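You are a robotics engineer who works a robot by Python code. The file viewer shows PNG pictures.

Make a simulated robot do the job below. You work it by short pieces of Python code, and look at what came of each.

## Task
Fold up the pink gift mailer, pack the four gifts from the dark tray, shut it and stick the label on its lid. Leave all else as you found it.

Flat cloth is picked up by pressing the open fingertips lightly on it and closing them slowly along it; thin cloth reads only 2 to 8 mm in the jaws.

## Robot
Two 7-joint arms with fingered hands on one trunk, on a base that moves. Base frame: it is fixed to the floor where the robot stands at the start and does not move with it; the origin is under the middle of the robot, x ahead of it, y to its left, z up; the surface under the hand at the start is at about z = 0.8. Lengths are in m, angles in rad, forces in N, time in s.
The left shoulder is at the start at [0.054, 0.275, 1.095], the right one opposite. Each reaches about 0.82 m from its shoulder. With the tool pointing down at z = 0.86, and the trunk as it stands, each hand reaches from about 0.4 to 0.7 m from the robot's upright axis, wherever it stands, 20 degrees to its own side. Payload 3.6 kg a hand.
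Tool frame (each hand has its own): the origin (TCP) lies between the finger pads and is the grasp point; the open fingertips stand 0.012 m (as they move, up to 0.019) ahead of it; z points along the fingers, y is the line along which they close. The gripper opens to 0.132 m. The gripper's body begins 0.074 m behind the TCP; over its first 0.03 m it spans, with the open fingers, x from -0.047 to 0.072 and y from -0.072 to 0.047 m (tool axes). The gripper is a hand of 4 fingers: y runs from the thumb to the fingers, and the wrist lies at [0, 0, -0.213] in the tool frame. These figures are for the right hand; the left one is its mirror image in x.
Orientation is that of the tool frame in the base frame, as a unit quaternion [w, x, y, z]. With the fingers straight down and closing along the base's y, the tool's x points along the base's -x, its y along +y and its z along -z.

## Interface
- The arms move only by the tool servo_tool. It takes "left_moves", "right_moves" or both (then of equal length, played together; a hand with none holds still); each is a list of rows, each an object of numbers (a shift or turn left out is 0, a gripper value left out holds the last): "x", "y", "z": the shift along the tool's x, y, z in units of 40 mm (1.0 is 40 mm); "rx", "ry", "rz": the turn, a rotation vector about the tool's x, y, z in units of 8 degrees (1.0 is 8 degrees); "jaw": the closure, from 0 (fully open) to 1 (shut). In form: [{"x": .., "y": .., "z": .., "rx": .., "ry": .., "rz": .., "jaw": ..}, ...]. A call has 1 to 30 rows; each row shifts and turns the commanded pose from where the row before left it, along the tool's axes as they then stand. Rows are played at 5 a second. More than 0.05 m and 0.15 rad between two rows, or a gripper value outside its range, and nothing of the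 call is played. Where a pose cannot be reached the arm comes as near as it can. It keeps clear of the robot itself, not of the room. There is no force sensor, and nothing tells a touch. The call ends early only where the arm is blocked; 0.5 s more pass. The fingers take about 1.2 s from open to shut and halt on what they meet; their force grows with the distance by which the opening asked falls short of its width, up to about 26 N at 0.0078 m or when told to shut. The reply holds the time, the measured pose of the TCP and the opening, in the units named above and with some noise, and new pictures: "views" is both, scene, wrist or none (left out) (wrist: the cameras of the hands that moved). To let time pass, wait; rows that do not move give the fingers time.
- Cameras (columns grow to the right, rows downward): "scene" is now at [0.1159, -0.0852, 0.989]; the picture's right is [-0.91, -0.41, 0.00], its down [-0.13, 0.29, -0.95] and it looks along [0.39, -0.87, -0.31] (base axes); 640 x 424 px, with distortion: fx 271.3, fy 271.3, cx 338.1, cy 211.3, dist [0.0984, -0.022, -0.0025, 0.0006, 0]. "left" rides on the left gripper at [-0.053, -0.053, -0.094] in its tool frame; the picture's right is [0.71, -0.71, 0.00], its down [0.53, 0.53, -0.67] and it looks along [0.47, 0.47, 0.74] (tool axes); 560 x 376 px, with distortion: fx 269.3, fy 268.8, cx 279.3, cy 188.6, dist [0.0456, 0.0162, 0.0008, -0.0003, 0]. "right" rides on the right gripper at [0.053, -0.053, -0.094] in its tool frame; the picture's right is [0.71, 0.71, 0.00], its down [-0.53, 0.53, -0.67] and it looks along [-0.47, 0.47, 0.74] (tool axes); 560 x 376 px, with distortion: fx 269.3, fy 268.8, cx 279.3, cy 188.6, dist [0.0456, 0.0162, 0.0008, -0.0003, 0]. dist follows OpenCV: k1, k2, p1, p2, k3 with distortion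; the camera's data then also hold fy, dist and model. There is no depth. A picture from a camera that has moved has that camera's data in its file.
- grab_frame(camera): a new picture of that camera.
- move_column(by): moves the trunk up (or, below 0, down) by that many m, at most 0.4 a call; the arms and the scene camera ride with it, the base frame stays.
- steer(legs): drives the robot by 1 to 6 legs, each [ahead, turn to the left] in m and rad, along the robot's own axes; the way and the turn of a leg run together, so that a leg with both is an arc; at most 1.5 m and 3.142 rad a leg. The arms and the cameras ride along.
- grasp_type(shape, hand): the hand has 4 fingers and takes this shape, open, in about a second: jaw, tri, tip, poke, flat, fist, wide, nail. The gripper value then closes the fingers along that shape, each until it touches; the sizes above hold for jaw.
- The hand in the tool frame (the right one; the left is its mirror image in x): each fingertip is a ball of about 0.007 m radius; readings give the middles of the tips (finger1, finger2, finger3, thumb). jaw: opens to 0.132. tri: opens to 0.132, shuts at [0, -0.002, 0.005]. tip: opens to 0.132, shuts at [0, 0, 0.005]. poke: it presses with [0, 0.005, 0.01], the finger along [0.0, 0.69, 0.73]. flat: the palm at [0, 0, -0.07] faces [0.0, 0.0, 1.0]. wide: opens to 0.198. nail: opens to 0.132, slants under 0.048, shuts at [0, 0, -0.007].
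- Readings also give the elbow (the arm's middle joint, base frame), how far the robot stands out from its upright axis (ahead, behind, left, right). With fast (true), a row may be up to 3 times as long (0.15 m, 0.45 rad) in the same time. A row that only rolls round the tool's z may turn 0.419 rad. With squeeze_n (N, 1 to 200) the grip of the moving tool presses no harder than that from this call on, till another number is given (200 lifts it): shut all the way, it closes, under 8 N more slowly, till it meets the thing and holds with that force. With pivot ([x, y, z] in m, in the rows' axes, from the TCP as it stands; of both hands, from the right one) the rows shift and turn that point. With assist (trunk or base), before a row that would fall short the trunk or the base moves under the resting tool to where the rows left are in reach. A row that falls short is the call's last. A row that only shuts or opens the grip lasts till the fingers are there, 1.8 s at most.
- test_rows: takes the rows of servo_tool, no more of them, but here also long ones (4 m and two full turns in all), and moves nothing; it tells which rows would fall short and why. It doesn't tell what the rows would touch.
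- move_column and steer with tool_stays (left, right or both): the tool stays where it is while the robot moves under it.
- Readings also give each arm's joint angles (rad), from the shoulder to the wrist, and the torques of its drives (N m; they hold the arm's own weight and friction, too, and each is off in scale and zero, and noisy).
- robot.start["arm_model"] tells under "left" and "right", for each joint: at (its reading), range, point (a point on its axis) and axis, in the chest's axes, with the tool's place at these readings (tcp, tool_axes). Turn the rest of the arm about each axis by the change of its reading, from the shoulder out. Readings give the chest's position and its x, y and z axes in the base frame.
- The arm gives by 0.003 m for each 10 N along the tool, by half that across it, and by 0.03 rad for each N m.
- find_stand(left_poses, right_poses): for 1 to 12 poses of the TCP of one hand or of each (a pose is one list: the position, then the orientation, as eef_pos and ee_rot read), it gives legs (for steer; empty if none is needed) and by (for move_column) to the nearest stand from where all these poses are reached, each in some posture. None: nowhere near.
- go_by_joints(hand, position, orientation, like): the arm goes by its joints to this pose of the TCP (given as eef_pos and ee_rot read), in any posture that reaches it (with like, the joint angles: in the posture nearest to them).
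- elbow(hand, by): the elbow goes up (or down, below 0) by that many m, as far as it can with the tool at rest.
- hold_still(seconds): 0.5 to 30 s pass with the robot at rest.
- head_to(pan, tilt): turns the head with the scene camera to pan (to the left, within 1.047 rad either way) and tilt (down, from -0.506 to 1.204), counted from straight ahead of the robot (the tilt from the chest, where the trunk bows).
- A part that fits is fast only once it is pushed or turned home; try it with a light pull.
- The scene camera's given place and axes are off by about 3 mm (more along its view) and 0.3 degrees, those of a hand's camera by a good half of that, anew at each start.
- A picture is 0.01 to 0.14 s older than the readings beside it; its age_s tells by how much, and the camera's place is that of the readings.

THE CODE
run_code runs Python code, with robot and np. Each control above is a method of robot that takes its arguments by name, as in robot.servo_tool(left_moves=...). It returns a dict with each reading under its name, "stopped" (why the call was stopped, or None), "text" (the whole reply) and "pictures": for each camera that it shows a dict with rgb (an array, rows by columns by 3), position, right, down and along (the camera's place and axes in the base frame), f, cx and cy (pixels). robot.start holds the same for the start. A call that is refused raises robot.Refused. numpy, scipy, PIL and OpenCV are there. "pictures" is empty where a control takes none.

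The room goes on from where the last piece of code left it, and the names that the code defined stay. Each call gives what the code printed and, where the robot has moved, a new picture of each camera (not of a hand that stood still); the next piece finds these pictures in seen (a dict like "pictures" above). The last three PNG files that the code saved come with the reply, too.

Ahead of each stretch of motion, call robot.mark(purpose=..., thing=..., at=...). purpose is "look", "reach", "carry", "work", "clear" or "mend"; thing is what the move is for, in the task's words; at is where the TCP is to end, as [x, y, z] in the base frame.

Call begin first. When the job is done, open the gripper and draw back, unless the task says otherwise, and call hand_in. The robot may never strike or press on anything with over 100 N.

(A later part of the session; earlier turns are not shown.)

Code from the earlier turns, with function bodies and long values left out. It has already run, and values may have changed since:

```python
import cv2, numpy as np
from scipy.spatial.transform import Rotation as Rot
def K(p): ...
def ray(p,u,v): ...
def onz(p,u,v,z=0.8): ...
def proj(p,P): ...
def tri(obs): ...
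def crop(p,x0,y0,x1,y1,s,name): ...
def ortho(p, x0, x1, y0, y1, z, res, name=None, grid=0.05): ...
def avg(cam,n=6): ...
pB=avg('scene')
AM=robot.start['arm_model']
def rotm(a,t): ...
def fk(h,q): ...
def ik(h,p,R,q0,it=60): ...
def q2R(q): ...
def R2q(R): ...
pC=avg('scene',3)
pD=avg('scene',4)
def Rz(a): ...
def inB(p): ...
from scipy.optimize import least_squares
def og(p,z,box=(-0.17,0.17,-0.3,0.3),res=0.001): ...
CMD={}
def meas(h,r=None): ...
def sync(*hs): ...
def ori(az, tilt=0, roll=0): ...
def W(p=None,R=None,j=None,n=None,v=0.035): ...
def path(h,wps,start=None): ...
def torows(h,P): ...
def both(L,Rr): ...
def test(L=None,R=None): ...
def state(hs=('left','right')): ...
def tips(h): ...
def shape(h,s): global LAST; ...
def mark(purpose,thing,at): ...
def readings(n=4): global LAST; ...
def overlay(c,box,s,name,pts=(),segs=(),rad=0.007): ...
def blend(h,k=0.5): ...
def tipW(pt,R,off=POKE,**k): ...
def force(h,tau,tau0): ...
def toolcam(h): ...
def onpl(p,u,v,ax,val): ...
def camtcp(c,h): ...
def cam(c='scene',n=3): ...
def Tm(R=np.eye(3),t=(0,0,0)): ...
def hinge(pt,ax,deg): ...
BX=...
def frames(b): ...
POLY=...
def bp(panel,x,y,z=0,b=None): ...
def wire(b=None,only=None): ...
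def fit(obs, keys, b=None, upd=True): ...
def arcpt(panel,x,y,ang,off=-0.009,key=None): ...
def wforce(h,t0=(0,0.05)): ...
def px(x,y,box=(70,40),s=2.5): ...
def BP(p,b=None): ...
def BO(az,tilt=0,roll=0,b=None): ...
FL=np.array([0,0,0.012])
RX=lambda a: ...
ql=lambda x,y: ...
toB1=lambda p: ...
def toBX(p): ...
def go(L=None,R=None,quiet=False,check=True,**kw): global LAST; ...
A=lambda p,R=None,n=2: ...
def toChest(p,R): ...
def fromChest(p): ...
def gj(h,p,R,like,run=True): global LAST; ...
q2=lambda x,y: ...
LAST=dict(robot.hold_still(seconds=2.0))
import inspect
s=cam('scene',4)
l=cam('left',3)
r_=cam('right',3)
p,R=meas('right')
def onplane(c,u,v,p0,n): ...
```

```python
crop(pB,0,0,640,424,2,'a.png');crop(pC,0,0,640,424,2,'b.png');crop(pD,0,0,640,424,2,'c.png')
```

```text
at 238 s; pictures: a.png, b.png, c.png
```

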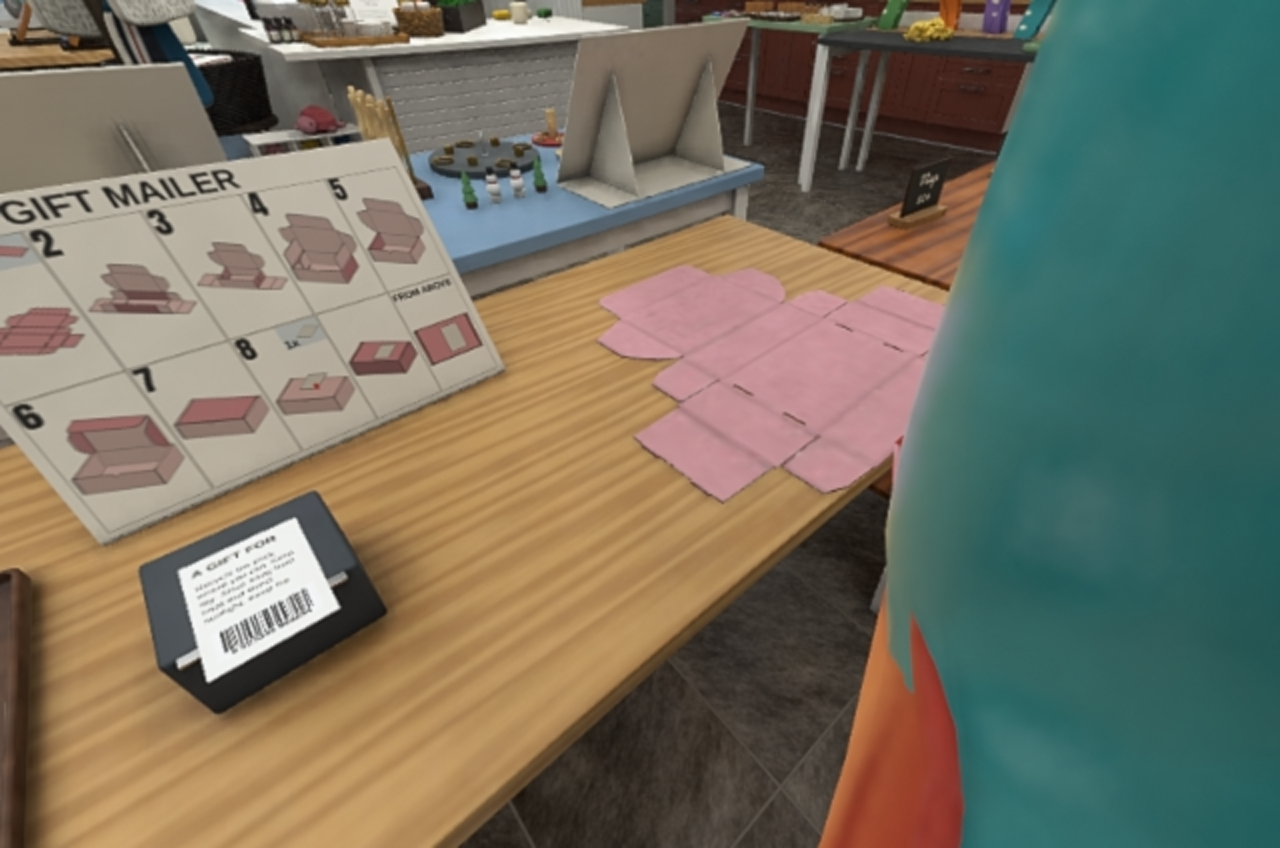

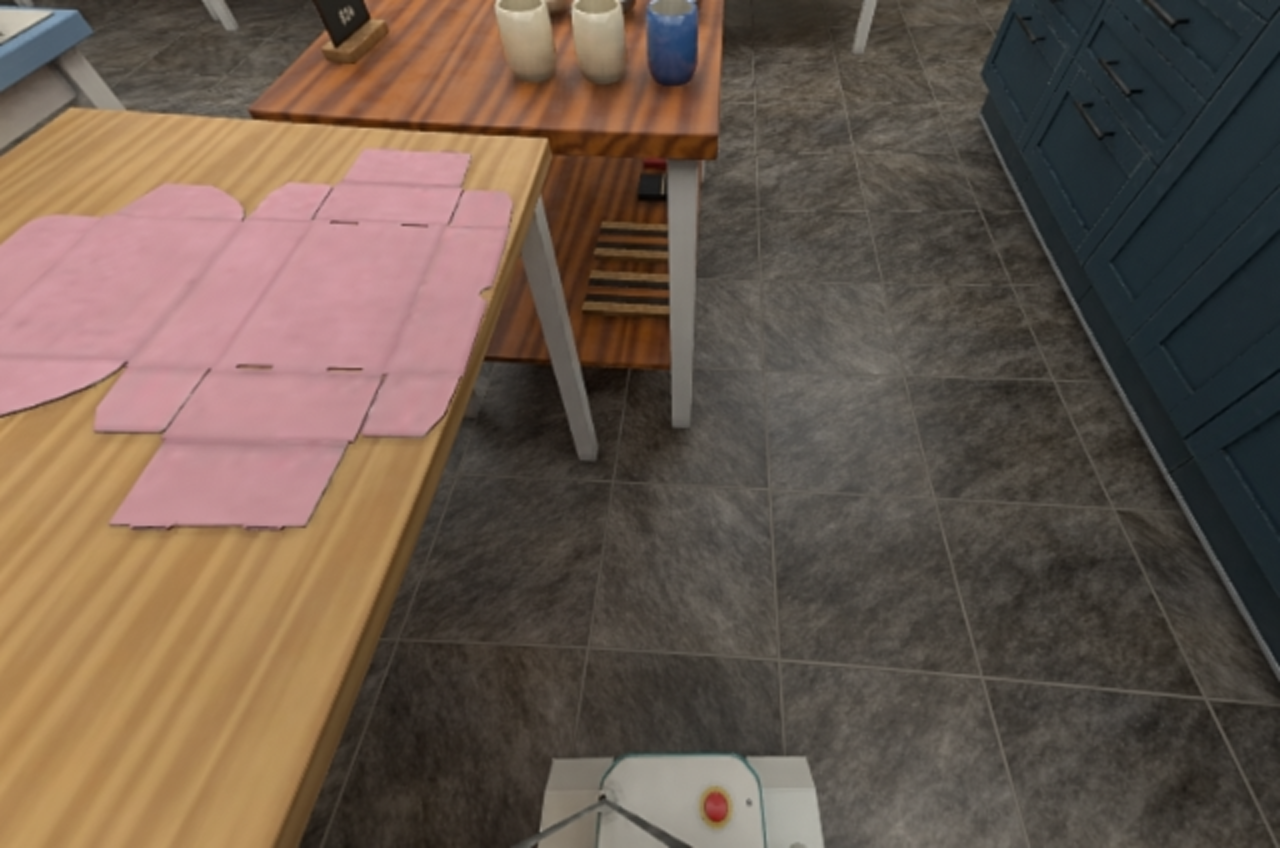

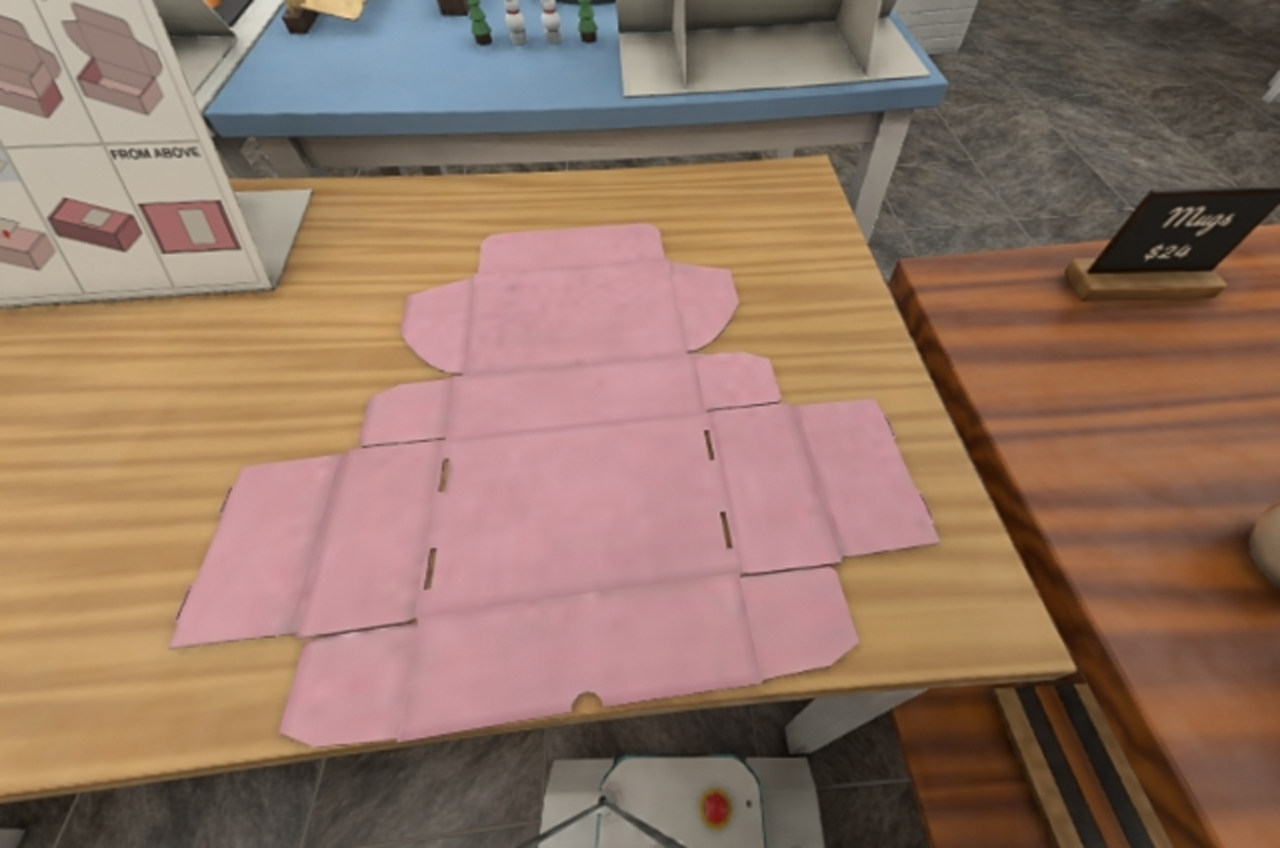

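```python
cB,cC,cD=inB(pB),inB(pC),inB(pD)
X,res=tri([(cB,*q2(820,241)),(cC,*q2(251,110)),(cD,*q2(899,261)),(s,*px(512,4,(400,20),4))]);print(X,res)
X2,res=tri([(cB,*q2(729,215)),(cC,*q2(71,108)),(cD,*q2(827,155))]);print('our far corner',X2,res)
print('our near corner',tri([(cC,*q2(547,139)),(cD,*q2(1075,669))]))
zn=X[2]
for u,v in [(533,72),(602,74),(672,76),(718,137),(342,58)]: print(onz(cC,*q2(u,v),zn))
for (u,v),(u0,v0) in [((523,3),(533,72)),((598,4),(602,74)),((672,6),(672,76))]:
    b=onz(cC,*q2(u0,v0),zn);print('top',onpl(cC,*q2(u,v),1,b[1]))
print(onz(cD,*q2(1280,560),zn))
o=[(s,*px(135,631,(130,10),5),'F',-0.157,0.121),(s,*px(226,748,(400,20),4),'F',-0.157,-0.121),(s,*px(723,122,(130,10),5),'B',0.157,0.121),
(s,*px(600,82,(130,10),5),'eBL',0.153,0.173),(s,*px(525,118,(130,10),5),'eBL',0.14,0.196),(s,*px(535,410,(130,10),5),'eBL',0.083,0.196),
(s,*px(382,357,(130,10),5),'eFL',-0.14,0.196),(s,*px(283,410,(130,10),5),'eFL',-0.153,0.173),(s,*px(519,550,(130,10),5),'eFL',-0.083,0.196),
(s,*px(468,170,(130,10),5),'oL',0.081,0.201),(s,*px(4,548,(130,10),5),'oL',-0.081,0.201),
(s,*px(660,160*0+545,(130,10),5),'base',0.026,0.118)][:-1]+[(s,*px(638,555,(130,10),5),'base',0.026,0.118),(s,*px(690,486,(130,10),5),'base',0.058,0.118),
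(s,*px(170,484,(400,20),4),'base',0.058,-0.118),(s,*px(160,556,(400,20),4),'base',0.026,-0.118),(s,*px(830,548,(400,20),4),'iR',0.074,-0.285),
(s,*px(550,265,(400,20),4),'eBR',0.14,-0.196),(s,*px(665,935,(400,20),4),'eFR',-0.14,-0.196)]
fit(o,['x','y','th','F','B','eFL','eBL','oL','eFR','eBR'])
```

```text
[ 0.2687 -0.3789 -0.001 ] [array([1.1, 0.2]), array([-3.4, -0.8]), array([-1. ,  0.8]), array([1.6, 1.1])]
our far corner [ 0.5065 -0.3648 -0.0045] [array([0.5, 0. ]), array([-2.6, -0.6]), array([0.3, 1.1])]
our near corner (array([-0.172 , -0.3427, -0.0079]), [array([-0.4,  0.1]), array([0.7, 0.8])])
[-0.1252 -0.5342 -0.001 ]
[-0.2395 -0.5332 -0.001 ]
[-0.3561 -0.5294 -0.001 ]
[-0.4274 -0.3417 -0.001 ]
[ 0.1898 -0.5548 -0.001 ]
top [-0.1312 -0.5342  0.0888]
top [-0.2446 -0.5332  0.0903]
top [-0.3568 -0.5294  0.0903]
[-0.1146 -0.527  -0.001 ]
{'x': -0.0705, 'y': -0.0289, 'th': -17.6, 'F': 71.9, 'B': 58.7, 'eFL': 90.3, 'eBL': 85.7, 'oL': 50.2, 'eFR': -6.3, 'eBR': -2.5} res [-0.9 -0.8  1.2  0.4 -0.3 -3.4 -0.9 -2.7  0.7 -0.6 -0.   0.8 -0.2 -2.2  0.3 -3.7  0.8 -1.4  0.3 -0.3  0.3  1.1 -0.9  0.4 -0.6  0.3 -0.1  1.  -0.5  0.6 -3.6
  2.4 -0.1 -1.2  1.6  0.2]
at 238 s; pictures: none, as the robot has not moved
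```

```python
print(np.array(AM['left']['range']).T);print(np.array(AM['right']['range']).T)
def sim(h,wps,q0=None,start=None,every=4):
    P=path(h,wps,start) if isinstance(wps[0],dict) else wps
    q=np.array(LAST[h+'_joint angles'] if q0 is None else q0)
    for i,(p,R,j) in enumerate(P):
        q,e=ik(h,*toChest(p,R),q)
        if i%every==0 or i==len(P)-1 or e>0.002:
            pp,RR,PJ,Ax=fk(h,q);print(i,np.round(q,2),round(e,4),'elbow',np.round(fromChest(PJ[3]),2),'wrist',np.round(fromChest(PJ[5]),2))
    return q
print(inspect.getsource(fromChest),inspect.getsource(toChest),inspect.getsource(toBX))
Lh=BO(315)
Lw=[W(BP((-0.02,0.24,0.23)),BO(60,35,0)),W(BP((0.012,0.045,0.16)),Lh),W(BP((0.012,0.045,0.02)),Lh)]
sim('left',Lw);test(L=Lw)
Ro=BO(273,70,45)
pr=CMD['right'][0]
Rw=[W(pr+[0.004,0,0.125]),W(BP((0.03,-0.2,0.16)),BO(273,35,-135+0)),W(BP((0.12,-0.235,0.10)),Ro)]
for roll in (45,135,-135,-45):
    print('roll',roll)
    for q0 in ([1.449,0.442,-1.653,1.707,-1.735,1.189,2.365],):
        q,e=ik('right',*toChest(BP((0.145,-0.18,0.045)),BO(273,70,roll)),q0,it=200);pp,RR,PJ,Ax=fk('right',q);print(np.round(q,2),e,fromChest(PJ[3]))
```

```text
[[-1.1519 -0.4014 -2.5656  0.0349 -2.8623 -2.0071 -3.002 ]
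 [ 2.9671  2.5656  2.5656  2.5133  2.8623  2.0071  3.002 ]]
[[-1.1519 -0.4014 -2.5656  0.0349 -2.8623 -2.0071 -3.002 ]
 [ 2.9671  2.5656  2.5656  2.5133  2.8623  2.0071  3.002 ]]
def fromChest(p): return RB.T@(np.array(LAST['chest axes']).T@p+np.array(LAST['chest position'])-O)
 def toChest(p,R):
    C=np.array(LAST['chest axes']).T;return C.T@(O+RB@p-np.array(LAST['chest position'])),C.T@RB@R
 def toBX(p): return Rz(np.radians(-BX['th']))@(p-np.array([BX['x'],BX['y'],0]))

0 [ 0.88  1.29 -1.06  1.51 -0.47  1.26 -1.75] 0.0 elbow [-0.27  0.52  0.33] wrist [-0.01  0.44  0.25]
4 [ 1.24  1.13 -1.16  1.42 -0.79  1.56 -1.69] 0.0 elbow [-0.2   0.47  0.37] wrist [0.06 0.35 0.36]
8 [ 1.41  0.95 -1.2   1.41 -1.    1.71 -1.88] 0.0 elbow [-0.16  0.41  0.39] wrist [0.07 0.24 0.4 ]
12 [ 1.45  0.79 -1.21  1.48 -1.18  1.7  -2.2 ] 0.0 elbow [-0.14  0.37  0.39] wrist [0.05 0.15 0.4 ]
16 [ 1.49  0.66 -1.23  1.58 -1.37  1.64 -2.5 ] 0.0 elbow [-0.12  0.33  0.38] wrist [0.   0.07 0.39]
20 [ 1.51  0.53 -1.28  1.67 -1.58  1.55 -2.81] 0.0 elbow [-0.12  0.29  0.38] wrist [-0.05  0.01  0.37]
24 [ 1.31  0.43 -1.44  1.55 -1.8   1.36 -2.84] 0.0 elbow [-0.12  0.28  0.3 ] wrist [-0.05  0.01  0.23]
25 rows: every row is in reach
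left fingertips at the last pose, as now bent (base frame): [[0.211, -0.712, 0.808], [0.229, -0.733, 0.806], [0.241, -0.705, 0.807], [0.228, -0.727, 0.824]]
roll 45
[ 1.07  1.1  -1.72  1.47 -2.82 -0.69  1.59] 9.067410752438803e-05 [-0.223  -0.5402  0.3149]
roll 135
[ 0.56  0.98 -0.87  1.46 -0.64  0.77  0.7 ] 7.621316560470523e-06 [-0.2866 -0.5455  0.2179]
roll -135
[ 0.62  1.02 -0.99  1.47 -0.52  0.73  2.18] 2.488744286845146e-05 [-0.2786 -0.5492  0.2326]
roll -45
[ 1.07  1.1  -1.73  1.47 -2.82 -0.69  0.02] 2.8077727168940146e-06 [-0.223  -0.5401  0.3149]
at 238 s; pictures: scene
```

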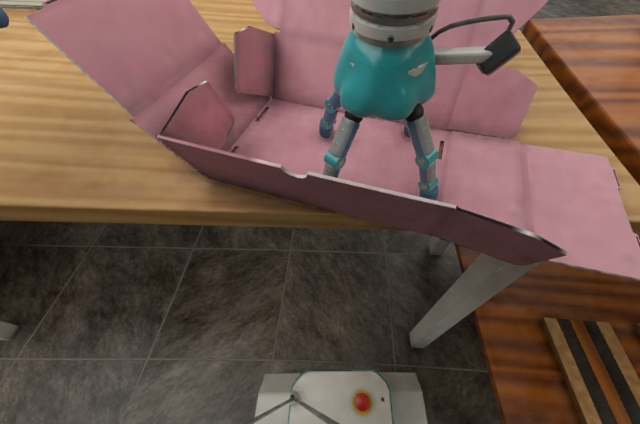

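```python
Ro=BO(273,70,135)
pr=CMD['right'][0]
Rw=[W(pr+[0.004,0,0.03],n=2),W(pr+[0.004,0,0.135],n=3),W(BP((0.0,-0.14,0.17)),BO(273,22,-170),n=4),W(BP((0.06,-0.245,0.115)),Ro,n=8)]
print(np.degrees(Rot.from_matrix(CMD['right'][1].T@BO(273,22,-170)).magnitude()),np.degrees(Rot.from_matrix(CMD['right'][1].T@BO(273,0,-120)).magnitude()),np.degrees(Rot.from_matrix(CMD['right'][1].T@BO(273,0,120)).magnitude()))
Rw=[W(pr+[0.004,0,0.03],n=2),W(pr+[0.004,0,0.135],n=3),W(BP((0.0,-0.14,0.17)),BO(273,25,125),n=4),W(BP((0.06,-0.245,0.115)),Ro,n=6)]
sim('right',Rw)
Lw=[W(BP((-0.02,0.29,0.21)),BO(85,55,0),n=4),W(BP((-0.01,0.2,0.23)),BO(40,25,0)),W(BP((0.012,0.045,0.15)),Lh),W(BP((0.012,0.045,0.03)),Lh)]
test(L=Lw,R=Rw)
```

```text
73.21974580662953 120.28183102327954 0.28183102327951776
0 [ 1.46  0.45 -1.64  1.72 -1.72  1.2   2.36] 0.0001 elbow [-0.12 -0.34  0.34] wrist [-0.09 -0.07  0.24]
4 [ 1.65  0.57 -1.49  1.83 -1.5   1.35  2.35] 0.0 elbow [-0.12 -0.35  0.42] wrist [-0.09 -0.07  0.36]
8 [ 1.42  1.17 -1.37  2.31 -1.63  0.97  2.32] 0.0001 elbow [-0.2  -0.53  0.41] wrist [-0.14 -0.25  0.36]
12 [ 0.82  1.49 -1.18  2.18 -0.91  0.44  1.22] 0.0 elbow [-0.32 -0.61  0.36] wrist [-0.14 -0.41  0.26]
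14 [ 0.37  1.4  -0.83  1.96 -0.4   0.62  0.6 ] 0.0 elbow [-0.36 -0.61  0.31] wrist [-0.14 -0.47  0.19]
26 rows: every row is in reach
left fingertips at the last pose, as now bent (base frame): [[0.211, -0.711, 0.818], [0.229, -0.733, 0.816], [0.241, -0.705, 0.817], [0.228, -0.727, 0.834]]
right fingertips at the last pose, as now bent (base frame): [[0.054, -0.962, 0.864], [0.071, -0.932, 0.961], [0.161, -0.984, 0.961], [0.142, -1.014, 0.864]]
at 238 s; pictures: scene
```

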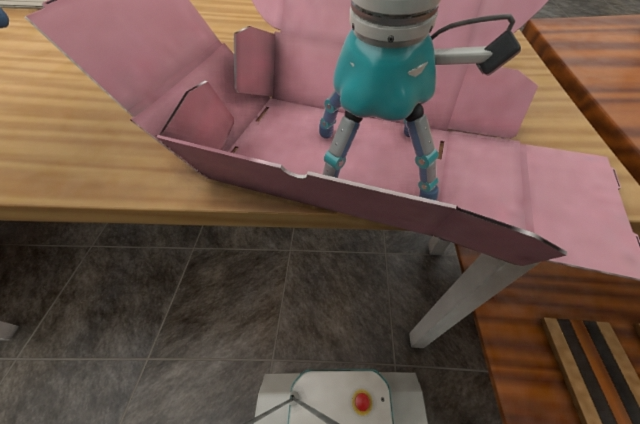

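```python
from matplotlib.path import Path as MP
```

```text
Traceback (most recent call last):
  File "code84", line 1, in <module>
    from matplotlib.path import Path as MP
ModuleNotFoundError: No module named 'matplotlib'
at 238 s; pictures: none, as the robot has not moved
```

```python
def handsph(h,shp,j):
    m=1 if h=='right' else -1;S=[]
    dirs={'f1':(m,0),'f2':(0,1),'f3':(-m,0),'th':(0,-1)}
    for k,d in dirs.items():
        d=np.array([d[0],d[1],0.]);K=0.037*d+[0,0,-0.073]
        if shp=='jaw': t=(0.073-0.066*j)*d+[0,0,0.005];bu=0.0055+0.005*j
        elif shp=='flat':
            t={'f1':0.018*d+[0,0,0.013],'f3':0.018*d+[0,0,0.013],'f2':np.array([0,0.025,0.014]),'th':np.array([0,0.019,-0.004])}[k];bu=0.003
        for f in np.linspace(0,1,14): S.append((k+('tip' if f==1 else ''),K+(t-K)*f+d*bu*4*f*(1-f),0.007+0.003*(1-f)))
    for z in np.linspace(-0.085,-0.22,8):
        for a in np.linspace(0,2*np.pi,12,endpoint=False): S.append(('body',np.array([0.033*np.cos(a),0.033*np.sin(a),z]),0.012))
    S.append(('body',np.array([0,0,-0.09]),0.02))
    for r,z,rad in [(0.055,-0.11,0.008),(0.07,-0.11,0.008),(0.078,-0.1,0.016),(0.09,-0.108,0.016)]: S.append(('cam',np.array([m*r*0.707,-r*0.707,z]),rad))
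    return [x[0] for x in S],np.array([x[1] for x in S]),np.array([x[2] for x in S])
def polyd(P2,pl):
    pl=np.array(pl);A_=pl;B_=np.roll(pl,-1,0);d=B_-A_
    t=np.clip(((P2[:,None]-A_)*d).sum(2)/(d*d).sum(1),0,1);D=np.linalg.norm(P2[:,None]-(A_+t[...,None]*d),axis=2).min(1)
    cr=d[:,0]*(P2[:,None,1]-A_[:,1])-d[:,1]*(P2[:,None,0]-A_[:,0]);ins=(cr>=0).all(1)|(cr<=0).all(1)
    return np.where(ins,0,D)
def clr(h,p,R,shp,j=0,b=None,lim=0.012):
    N,P,r=handsph(h,shp,j);P=p+P@R.T;T=frames(b or BX);out={}
    for k,pl in POLY.items():
        Q=(P-T[k][:3,3])@T[k][:3,:3];D=np.hypot(polyd(Q[:,:2],pl),Q[:,2])-r-0.0012;i=D.argmin()
        if D[i]<lim: out[k]=(N[i],round(D[i]*1000))
    i=(P[:,2]-r).argmin()
    if P[i,2]-r[i]<lim: out['table']=(N[i],round((P[i,2]-r[i])*1000))
    return out
def chk(h,wps,shp,b=None,start=None,lim=0.012):
    P=path(h,wps,start) if isinstance(wps[0],dict) else wps
    for i,(p,R,j) in enumerate(P):
        c=clr(h,p,R,shp,j,b,lim)
        if c: print(h,i,np.round(toBX(p),3),c)
Ro=BO(273,70,-135)
Rw=[W(pr+[0.004,0,0.03],n=2),W(pr+[0.004,0,0.135],n=3),W(BP((0.0,-0.14,0.17)),BO(273,25,160),n=5),W(BP((0.06,-0.255,0.125)),Ro,n=6)]
sim('right',Rw);chk('right',Rw,'jaw',lim=0.02);chk('left',Lw,'jaw',lim=0.02)
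print(clr('left',*CMD['left'],'jaw',lim=0.05))
test(L=Lw,R=Rw)
PL=path('left',Lw);PR=path('right',Rw)
print([round(float(np.linalg.norm(PL[i][0]-PR[min(i,len(PR)-1)][0])),2) for i in range(len(PL))])
```

```text
0 [ 1.46  0.45 -1.64  1.72 -1.72  1.2   2.36] 0.0001 elbow [-0.12 -0.34  0.34] wrist [-0.09 -0.07  0.24]
4 [ 1.65  0.57 -1.49  1.83 -1.5   1.35  2.35] 0.0 elbow [-0.12 -0.35  0.42] wrist [-0.09 -0.07  0.36]
8 [ 1.5   0.96 -1.4   2.17 -1.57  1.11  2.75] 0.0 elbow [-0.16 -0.47  0.41] wrist [-0.11 -0.19  0.37]
12 [ 1.27  1.31 -1.33  2.27 -1.47  0.8   2.83] 0.0 elbow [-0.24 -0.56  0.4 ] wrist [-0.12 -0.31  0.34]
16 [ 0.91  1.48 -1.21  2.14 -0.87  0.58  2.42] 0.0 elbow [-0.31 -0.6   0.37] wrist [-0.12 -0.41  0.27]
20 [ 0.47  1.48 -0.95  1.97 -0.24  0.62  2.05] 0.0 elbow [-0.36 -0.62  0.33] wrist [-0.14 -0.48  0.2 ]
right 0 [-0.007 -0.045  0.024] {'base': ('f1tip', 9), 'F': ('f2tip', 3), 'B': ('thtip', 19), 'oR': ('f1tip', 13), 'table': ('f1tip', 12)}
right 1 [-0.005 -0.045  0.039] {'F': ('f2tip', 10)}
left 23 [0.012 0.045 0.09 ] {'eFL': ('thtip', 16)}
left 24 [0.012 0.045 0.06 ] {'eFL': ('thtip', 16), 'eBL': ('f3tip', 19)}
left 25 [0.012 0.045 0.03 ] {'base': ('f1tip', 15), 'B': ('f2tip', 17), 'eFL': ('thtip', 16), 'eBL': ('f3tip', 18), 'table': ('f1tip', 18)}
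{}
26 rows: every row is in reach
left fingertips at the last pose, as now bent (base frame): [[0.211, -0.711, 0.818], [0.229, -0.733, 0.816], [0.241, -0.705, 0.817], [0.228, -0.727, 0.834]]
right fingertips at the last pose, as now bent (base frame): [[0.066, -0.94, 0.971], [0.155, -0.992, 0.971], [0.137, -1.022, 0.874], [0.049, -0.971, 0.874]]
[0.36, 0.36, 0.35, 0.35, 0.33, 0.33, 0.33, 0.34, 0.34, 0.34, 0.35, 0.34, 0.34, 0.34, 0.33, 0.33, 0.33, 0.33, 0.32, 0.32, 0.32, 0.3, 0.3, 0.31, 0.31, 0.32]
at 238 s; pictures: scene
```

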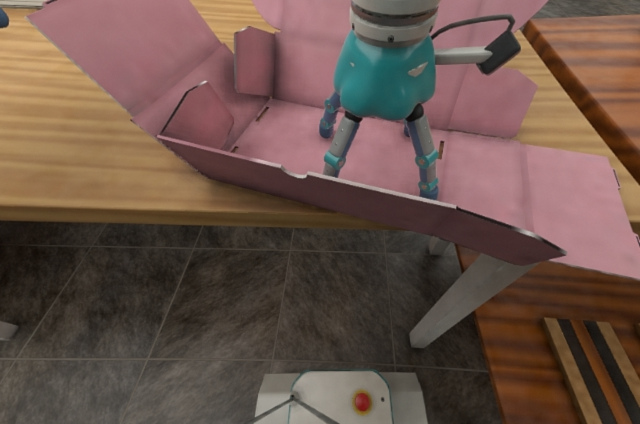

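```python
def qs(h,P,shp,b0,K,rest,lims,panels,extra=None,show=True):
    # frictionless quasi-static response of creases K to the hand along path P
    b=dict(b0);keys=list(K);out=[]
    for i,(p,R,j) in enumerate(P):
        N,S,r=handsph(h,shp,j);S=p+S@R.T
        def res(v):
            b1=dict(b);b1.update(zip(keys,v));T=frames(b1);pen=[]
            for k in panels:
                Q=(S-T[k][:3,3])@T[k][:3,:3];D=np.hypot(polyd(Q[:,:2],POLY[k]),Q[:,2])-r-0.0012;pen.append(np.minimum(D,0)*60)
            e=[np.sqrt(K[k]*np.pi/180)*(b1[k]-rest[k]) for k in keys]
            return np.r_[np.concatenate(pen),e,extra(b1) if extra else []]
        v0=np.clip([b[k] for k in keys],[lims[k][0]+1e-6 for k in keys],[lims[k][1]-1e-6 for k in keys])
        o=least_squares(res,v0,bounds=([lims[k][0] for k in keys],[lims[k][1] for k in keys]),diff_step=1e-4,max_nfev=25,x_scale=1.0);b.update(zip(keys,map(float,o.x)))
        out.append(dict(b))
    return out
def dense(h,wps,start,v=0.003):
    return path(h,[dict(w,v=v,n=1) for w in wps],start)
def runqs(h,wps,start,shp,K,rest,lims,panels,b0=None,j=0):
    b=dict(b0 or BX);st=start
    for w in wps:
        P=dense(h,[w],st);b=qs(h,P,shp,b,K,rest,lims,panels)[-1];st=P[-1]
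        print(np.round(toBX(st[0]+st[1]@FL*(shp=='flat')),3),{k:round(b[k]) for k in K},clr(h,st[0],st[1],shp,st[2],b,0.008))
    return b
Ra=BO(280,58,-135);Rb=BO(270,66,-135);Rc=BO(265,72,-135)
bw=[A((0.152,-0.175,0.033),Ra),A((0.118,-0.171,0.036),Ra),A((0.089,-0.168,0.042),Ra),A((0.071,-0.153,0.046),Rb),A((0.058,-0.131,0.048),Rb),A((0.044,-0.112,0.046),Rc),A((0.036,-0.088,0.044),Rc),A((0.046,-0.08,0.042),Rc)]
w0=A((0.152,-0.215,0.045),Ra)
import time;t=time.time()
bb=runqs('right',bw,(w0['p'],w0['R'],0),'flat',dict(B=0.002,eBR=0.0005),dict(B=58.7,eBR=-2),dict(B=(20,92),eBR=(-30,175)),['eBR','B'])
print(time.time()-t)
q=[0.47,1.48,-0.95,1.97,-0.24,0.62,2.05]
for w in [w0]+bw[:3]:
    q,e=ik('right',*toChest(w['p'],w['R']),q);pp,RR,PJ,Ax=fk('right',q);print(np.round(q,2),'elbow',np.round(fromChest(PJ[3]),3),'wrist',np.round(fromChest(PJ[5]),3))
```

```text
[ 0.152 -0.175  0.033] {'B': 59, 'eBR': -2} {}
[ 0.118 -0.171  0.036] {'B': 63, 'eBR': 15} {'eBR': ('f1', 0)}
[ 0.089 -0.168  0.042] {'B': 66, 'eBR': 39} {'eBR': ('f1tip', 0)}
[ 0.071 -0.153  0.046] {'B': 64, 'eBR': 68} {'eBR': ('f1tip', 0)}
[ 0.058 -0.131  0.048] {'B': 53, 'eBR': 100} {'eBR': ('f2tip', 0)}
[ 0.044 -0.112  0.046] {'B': 50, 'eBR': 115} {'eBR': ('f2tip', 0)}
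[ 0.036 -0.088  0.044] {'B': 55, 'eBR': 133} {'eBR': ('f3tip', 0)}
[ 0.046 -0.08   0.042] {'B': 53, 'eBR': 147} {'eBR': ('f3tip', 0)}
1.9123635292053223
[ 0.83  1.15 -1.2   1.44 -0.56  0.85  2.24] elbow [-0.259 -0.562  0.291] wrist [-0.016 -0.469  0.164]
[ 0.87  1.06 -1.24  1.42 -0.59  0.78  2.29] elbow [-0.239 -0.542  0.278] wrist [-0.004 -0.431  0.152]
[ 0.84  1.12 -1.26  1.59 -0.62  0.67  2.33] elbow [-0.253 -0.556  0.285] wrist [-0.035 -0.417  0.155]
[ 0.84  1.17 -1.29  1.73 -0.65  0.58  2.37] elbow [-0.263 -0.565  0.294] wrist [-0.062 -0.405  0.161]
at 238 s; pictures: none, as the robot has not moved
```

```python
Rw=[W(pr+[0.004,0,0.03],n=2),W(pr+[0.004,0,0.135],n=3),W(BP((0.0,-0.14,0.17)),BO(280,22,160),n=5),W(BP((0.085,-0.26,0.125)),Ra,n=6)]
chk('right',Rw,'jaw',lim=0.015)
mark('reach','pink gift mailer',BP((0.012,0.045,0.007)))
shape('left','jaw')
go(L=Lw,R=Rw)
shape('right','flat')
s=cam('scene',3);overlay(s,(0,0,640,424),2,'s.png',segs=wire(),pts=tips('left'))
```

```text
right 0 [-0.007 -0.045  0.024] {'base': ('f1tip', 9), 'F': ('f2tip', 3), 'oR': ('f1tip', 13), 'table': ('f1tip', 12)}
right 1 [-0.005 -0.045  0.039] {'F': ('f2tip', 10)}
left jaw None [[-0.0654, -0.0006, 0.0086], [0.0, 0.0704, 0.0063], [0.0712, 0.0, 0.0059], [0.0, -0.0684, 0.0067]]
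left p [-0.046   0.0085  0.0284] err mm [-0.5 -1.9 -1.6] rot err deg [ 0.1 -0.1  0.2] gap 0.1315 jaw
   q [1.33, 0.433, -1.45, 1.553, -1.785, 1.353, -2.831] tau [14.52, 5.05, 5.13, -0.12, 0.08, 0.05, 0.0] elbow [-0.1248  0.2785  0.3109]
right p [-0.0689 -0.3018  0.1239] err mm [-0.7  0.6 -1.1] rot err deg [ 0.1 -0.1  0. ] gap 0.1315 jaw
   q [0.749, 1.47, -1.127, 1.874, -0.529, 0.74, 2.325] tau [8.64, 8.52, 5.44, -0.1, 0.49, 0.03, -0.08] elbow [-0.3249 -0.6059  0.3579]
right flat None [[0.0235, -0.0004, 0.0141], [0.0002, 0.0238, 0.0138], [-0.0218, -0.0002, 0.0131], [-0.0009, 0.0187, -0.0026]]
at 245 s; pictures: scene, right, left, s.png
```

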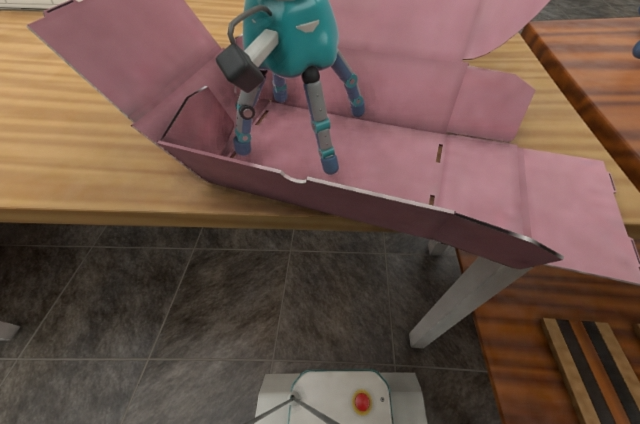

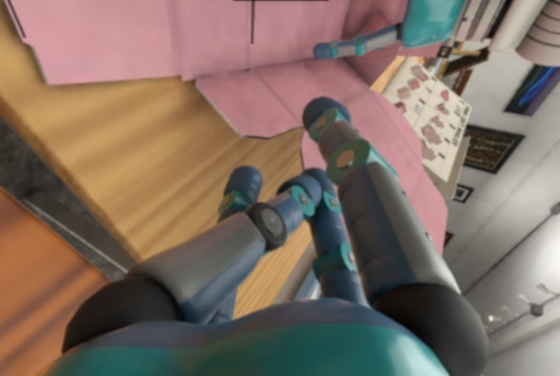

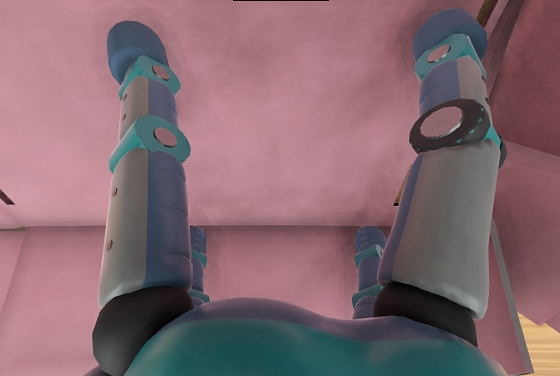

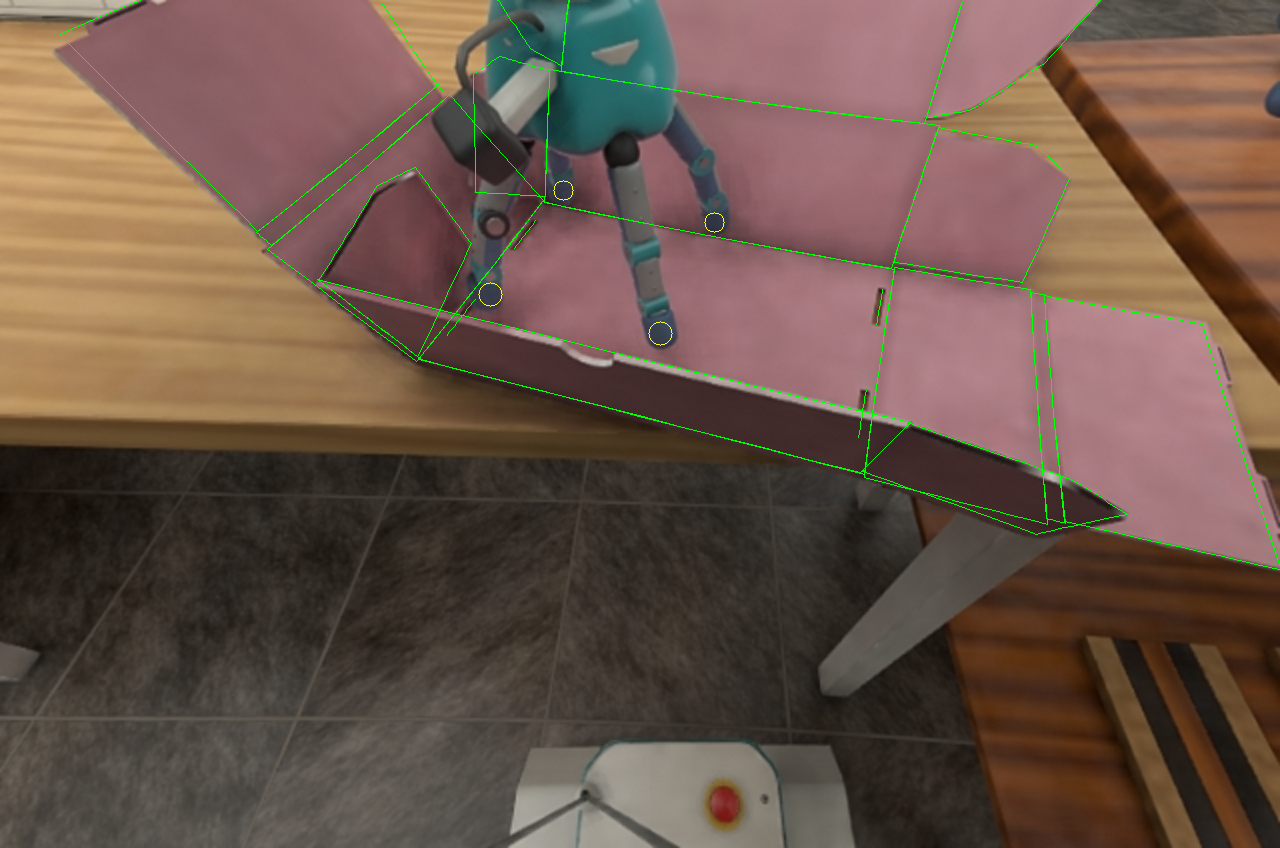

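```python
Rw=[A((0.135,-0.225,0.075),Ra,n=3),dict(w0,n=2),dict(bw[0],n=3)]
chk('right',Rw,'flat',lim=0.01)
go(L=[W(BP((0.012,0.045,0.016)),n=2),W(BP((0.012,0.045,0.007)),n=3)],R=Rw,quiet=True)
mark('work','right back ear of the mailer',toBX(bw[-1]['p'])*0+bw[-1]['p'])
go(R=bw[1:])
s=cam('scene',3);overlay(s,(0,0,640,424),2,'s.png',segs=wire(bb,['base','B','eBR','F']),pts=tips('right'))
```

```text
right p [-0.0552 -0.1293  0.0449] err mm [ 0.1  0.3 -0.8] rot err deg [ 0.2  0.  -0.1] gap 0.1262 flat
   q [0.604, 0.972, -1.189, 1.892, -0.586, 0.103, 2.265] tau [9.4, 5.52, 4.71, 1.94, 0.12, 0.04, -0.04] elbow [-0.2809 -0.5418  0.218 ]
at 250 s; pictures: scene, right, left, s.png
```

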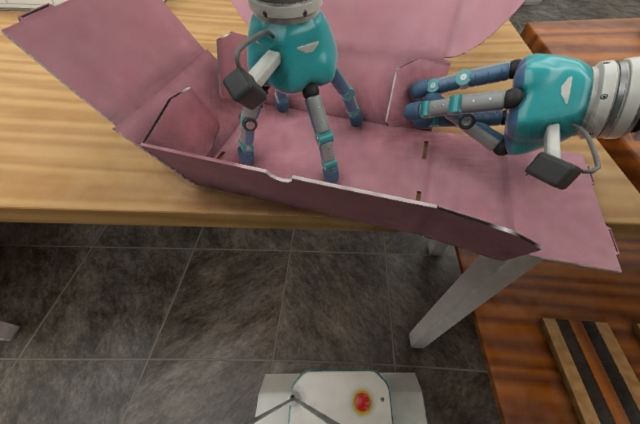

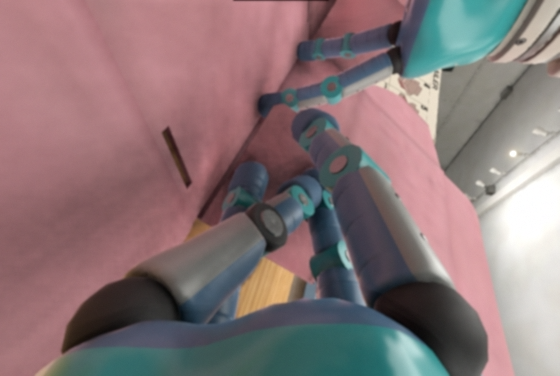

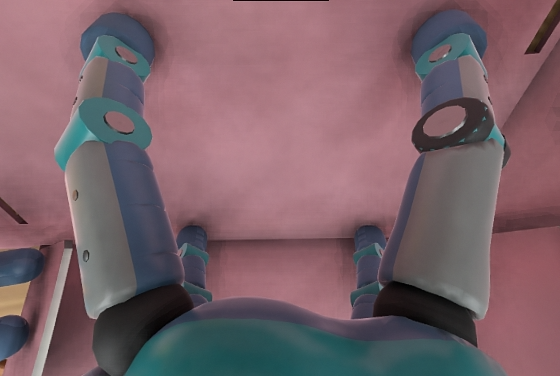

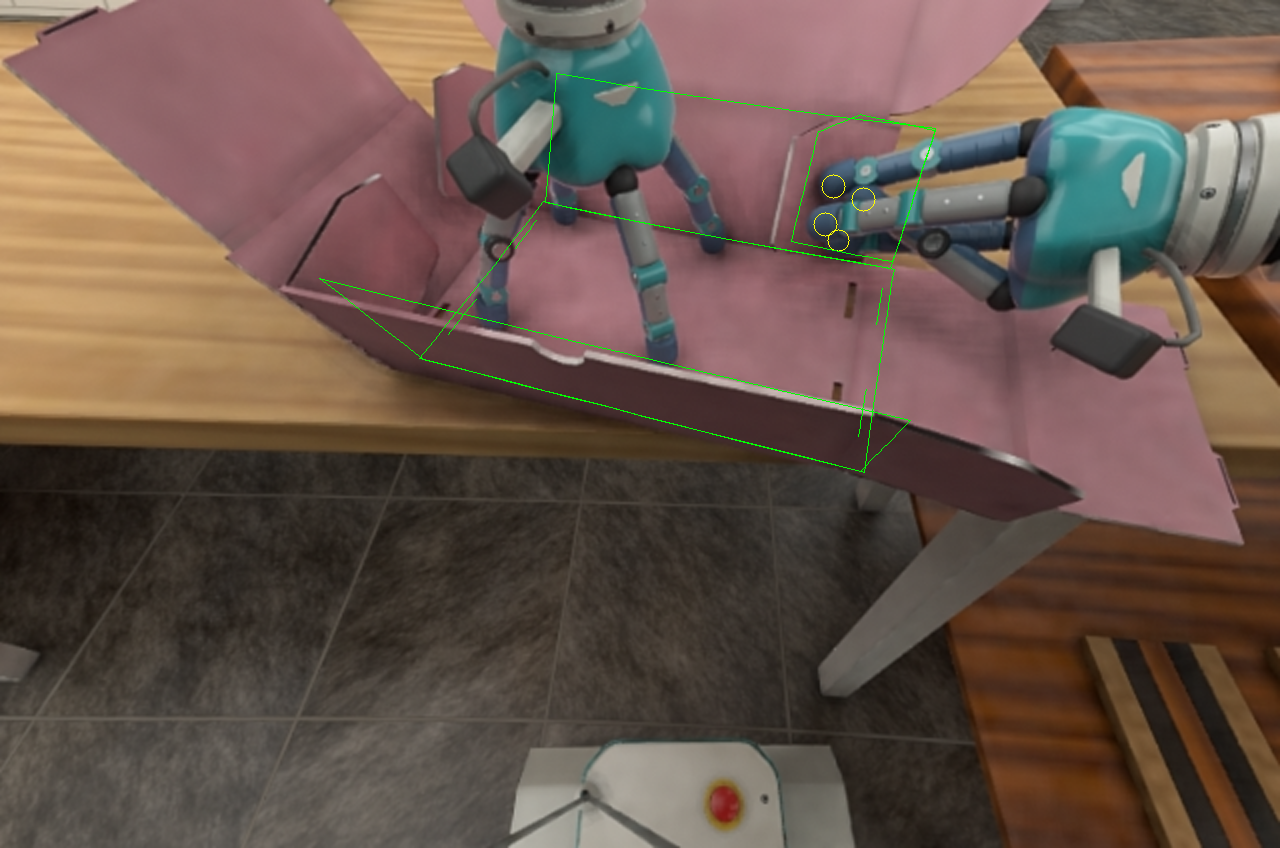

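```python
state()
l=cam('left',2);r_=cam('right',2)
o=[(s,*q2(284,289),'F',-0.157,0.121),(s,*q2(872,411),'F',-0.157,-0.121),(s,*q2(464,64),'eBL',0.153,0.173),(s,*q2(434,80),'eBL',0.14,0.196),
(s,*q2(378,176),'eFL',-0.14,0.196),(s,*q2(339,197),'eFL',-0.153,0.173),(s,*q2(412,99),'oL',0.081,0.201),(s,*q2(228,259),'oL',-0.081,0.201),
(s,*q2(853,283),'base',0.058,-0.118),(s,*q2(849,318),'base',0.026,-0.118),(s,*q2(838,383),'base',-0.026,-0.118),(s,*q2(1243,544),'iR',-0.074,-0.285),
(s,*q2(794,138),'eBR',0.14,-0.196),(s,*q2(773,245),'eBR',0.083,-0.196),(s,*q2(1082,496),'eFR',-0.14,-0.196),(s,*q2(901,128),'B',0.157,-0.121),
(r_,165,128,'base',0.026,-0.118),(r_,188,186,'base',0.058,-0.118),(l,66,242,'eBR',0.083,-0.196)]
BX.update(eBR=145)
fit(o,['x','y','th','F','B','eFL','eBL','oL','eFR','eBR'])
overlay(s,(0,0,640,424),2,'s.png',segs=wire(),pts=tips('right'))
print(toBX(meas('left')[0]),[np.round(toBX(t),3) for t in tips('right')])
```

```text
left p [-0.0447  0.0112  0.0125] err mm [0.8 0.8 5.5] rot err deg [-0.1 -0.  -0. ] gap 0.1312 jaw
   q [1.307, 0.422, -1.464, 1.522, -1.799, 1.33, -2.852] tau [9.13, 0.93, 1.61, -0.9, 0.13, -1.14, -0.05] elbow [-0.1247  0.2772  0.3013]
right p [-0.0552 -0.1293  0.0449] err mm [ 0.1  0.3 -0.8] rot err deg [ 0.2  0.  -0.1] gap 0.1262 flat
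   q [0.604, 0.972, -1.189, 1.892, -0.586, 0.103, 2.265] tau [9.4, 5.52, 4.71, 1.94, 0.12, 0.04, -0.04] elbow [-0.2809 -0.5418  0.218 ]
{'x': -0.074, 'y': -0.0122, 'th': -15.2, 'F': 74.1, 'B': 56.6, 'eFL': 89.3, 'eBL': 85.7, 'oL': 52.9, 'eFR': -6.3, 'eBR': 139.8} res [-3.3 -1.2  3.7  0.7 -0.6 -2.7  0.7 -2.2  0.   0.1  0.1 -1.8  1.  -0.6 -1.8  0.6 -0.   2.2 -0.5  2.4  0.5  2.7 -0.9  3.6 -1.1 -0.8 -2.3  2.6  4.2  0.1 -0.1
 -1.3  1.9  3.9  3.   0.5 -0.3 -0.7]
[0.0221 0.0303 0.0125] [array([ 0.039, -0.092,  0.054]), array([ 0.069, -0.092,  0.057]), array([ 0.062, -0.102,  0.03 ]), array([ 0.061, -0.108,  0.057])]
at 250 s; pictures: s.png
```

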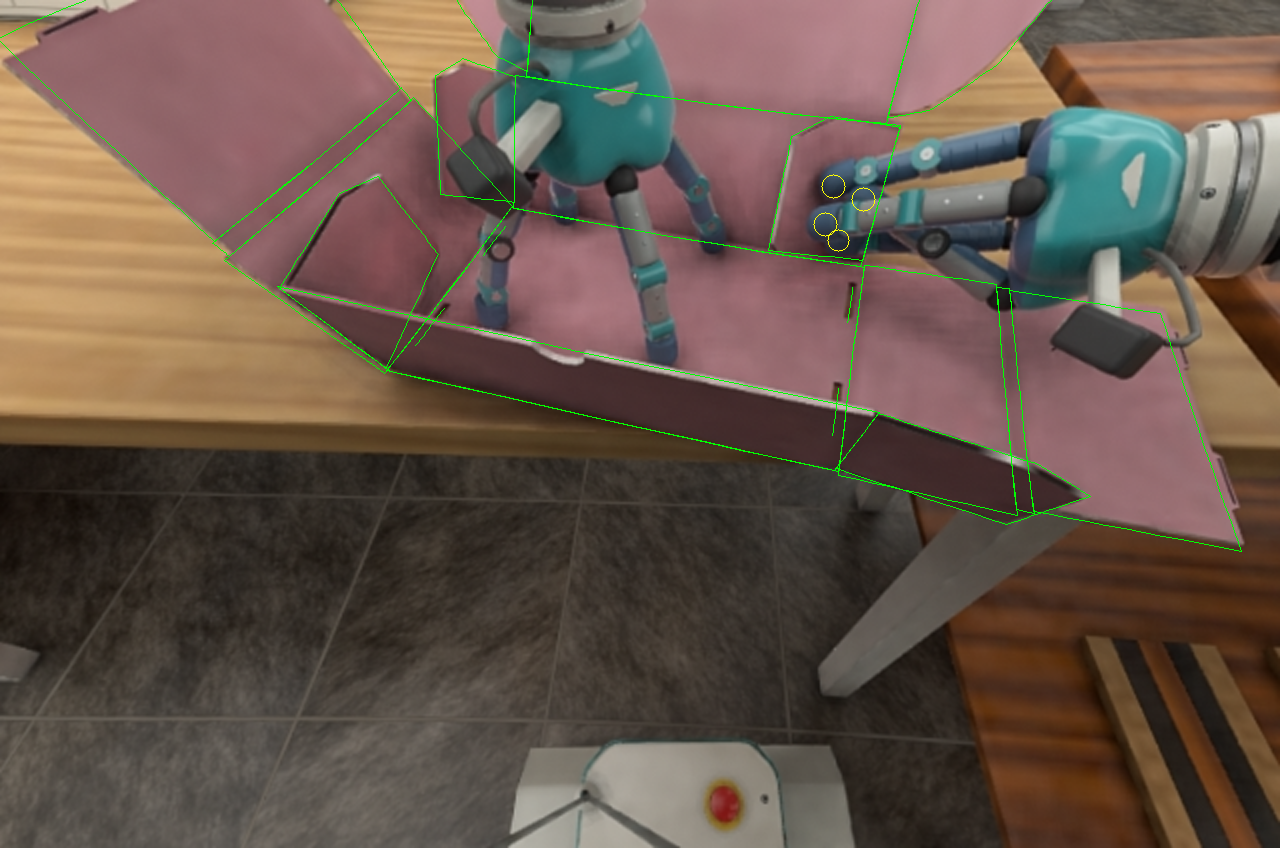

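```python
pc,Rcur=CMD['right']
st=(pc,Rcur,0)
for d in [(0,0,0),(0,0.008,0),(0,0.014,0)]:
    runqs('right',[W(pc+Rz(np.radians(BX['th']))@np.array(d))],st,'flat',dict(B=0.002,eBR=0.0005),dict(B=58.7,eBR=-2),dict(B=(20,92),eBR=(-30,175)),['eBR','B'])
# front ear plan
Rf=BO(265,70,-135)
fw=[A((-0.135,-0.172,0.032),Rf),A((-0.10,-0.172,0.032),Rf),A((-0.0625,-0.166,0.032),Rf),A((-0.043,-0.15,0.032),Rf),A((-0.033,-0.131,0.032),Rf),A((-0.026,-0.106,0.032),Rf),A((-0.030,-0.085,0.032),Rf),A((-0.04,-0.078,0.032),Rf)]
f0=A((-0.135,-0.218,0.04),Rf)
b1=dict(BX,eBR=85,B=58)
bf=runqs('right',fw,(f0['p'],f0['R'],0),'flat',dict(F=0.0025,eFR=0.0005),dict(F=72,eFR=-6),dict(F=(20,92),eFR=(-30,175)),['eFR','F'],b0=b1)
back=[A((0.035,-0.12,0.05),Rc),A((0.022,-0.17,0.055),Rc),A((-0.02,-0.222,0.06),Rf),A((-0.10,-0.222,0.05),Rf),f0]
chk('right',back,'flat',b=b1,lim=0.01)
sim('right',back+fw,every=3)
test(R=back+fw)
```

```text
[ 0.05  -0.097  0.042] {'B': 51, 'eBR': 135} {'eBR': ('f3tip', -1)}
[ 0.05  -0.089  0.042] {'B': 51, 'eBR': 143} {'eBR': ('f3tip', -1)}
[ 0.05  -0.083  0.042] {'B': 51, 'eBR': 148} {'eBR': ('f3tip', 0)}
[-0.135 -0.172  0.032] {'F': 72, 'eFR': -6} {'eFR': ('f2', 0)}
[-0.1   -0.172  0.032] {'F': 77, 'eFR': 20} {'eFR': ('f2tip', 0)}
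[-0.062 -0.166  0.032] {'F': 76, 'eFR': 57} {'eFR': ('f2tip', 0)}
[-0.043 -0.15   0.032] {'F': 74, 'eFR': 78} {'eFR': ('f2tip', 0)}
[-0.033 -0.131  0.032] {'F': 71, 'eFR': 95} {'eFR': ('f1tip', 0)}
[-0.026 -0.106  0.032] {'F': 67, 'eFR': 120} {'eFR': ('f1tip', 0)}
[-0.03  -0.085  0.032] {'F': 65, 'eFR': 137} {'eFR': ('f1tip', 0)}
[-0.04  -0.078  0.032] {'F': 62, 'eFR': 146} {'eFR': ('f1tip', 0)}
right 0 [ 0.041 -0.12   0.05 ] {'eBR': ('th', -7)}
right 1 [ 0.034 -0.131  0.054] {'eBR': ('f3tip', -8)}
right 2 [ 0.027 -0.156  0.056] {'eBR': ('f2tip', 5)}
0 [ 0.57  1.01 -1.17  1.93 -0.59  0.1   2.26] 0.0 elbow [-0.29 -0.55  0.22] wrist [-0.14 -0.33  0.12]
3 [ 0.35  1.16 -0.99  2.04 -0.58  0.21  2.19] 0.0 elbow [-0.35 -0.58  0.24] wrist [-0.18 -0.38  0.12]
6 [ 0.07  1.31 -0.85  2.21 -0.56  0.26  2.07] 0.0 elbow [-0.42 -0.61  0.27] wrist [-0.25 -0.41  0.13]
9 [-0.12  1.28 -0.87  2.33 -0.63  0.16  1.95] 0.0 elbow [-0.46 -0.61  0.26] wrist [-0.32 -0.39  0.12]
12 [ 0.11  1.18 -1.18  2.34 -0.7  -0.06  1.98] 0.0 elbow [-0.41 -0.59  0.23] wrist [-0.32 -0.34  0.11]
15 [ 0.23  1.18 -1.14  2.24 -0.63  0.03  2.05] 0.0 elbow [-0.38 -0.59  0.23] wrist [-0.27 -0.35  0.11]
18 [ 0.38  1.13 -1.19  2.15 -0.59  0.04  2.1 ] 0.0002 elbow [-0.35 -0.58  0.23] wrist [-0.23 -0.34  0.11]
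21 [ 0.52  1.06 -1.28  2.1  -0.56 -0.02  2.13] 0.0 elbow [-0.31 -0.56  0.23] wrist [-0.21 -0.32  0.11]
24 [ 0.62  0.97 -1.37  2.08 -0.53 -0.11  2.15] 0.0 elbow [-0.28 -0.54  0.22] wrist [-0.2  -0.28  0.11]
26 [ 0.64  0.96 -1.4   2.1  -0.53 -0.15  2.14] 0.0001 elbow [-0.28 -0.53  0.22] wrist [-0.21 -0.28  0.11]
27 rows: every row is in reach
right fingertips at the last pose, as now bent (base frame): [[0.108, -0.758, 0.843], [0.135, -0.772, 0.847], [0.124, -0.778, 0.819], [0.12, -0.784, 0.848]]
at 250 s; pictures: scene
```

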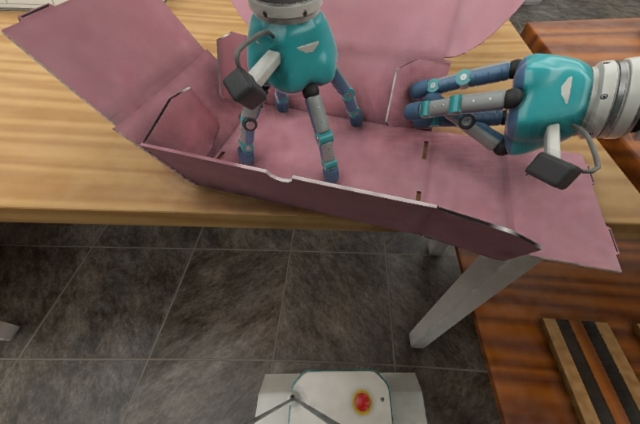

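```python
go(R=[W(pc+Rz(np.radians(BX['th']))@np.array([0,0.007,0]),n=2)],quiet=True)
LAST=dict(robot.hold_still(seconds=7))
mark('reach','right front ear of the mailer',fw[0]['p'])
go(R=back)
s=cam('scene',3);overlay(s,(0,0,640,424),2,'s.png',segs=wire(b1),pts=tips('right'))
```

```text
right p [-0.2668 -0.1985  0.0451] err mm [-1.4 -0.7  1. ] rot err deg [ 0.1 -0.1 -0.1] gap 0.1262 flat
   q [-0.171, 1.265, -0.874, 2.353, -0.663, 0.138, 1.922] tau [0.69, 7.2, 2.41, 3.13, 0.15, 0.34, -0.05] elbow [-0.4697 -0.604   0.2522]
at 262 s; pictures: scene, right, s.png
```

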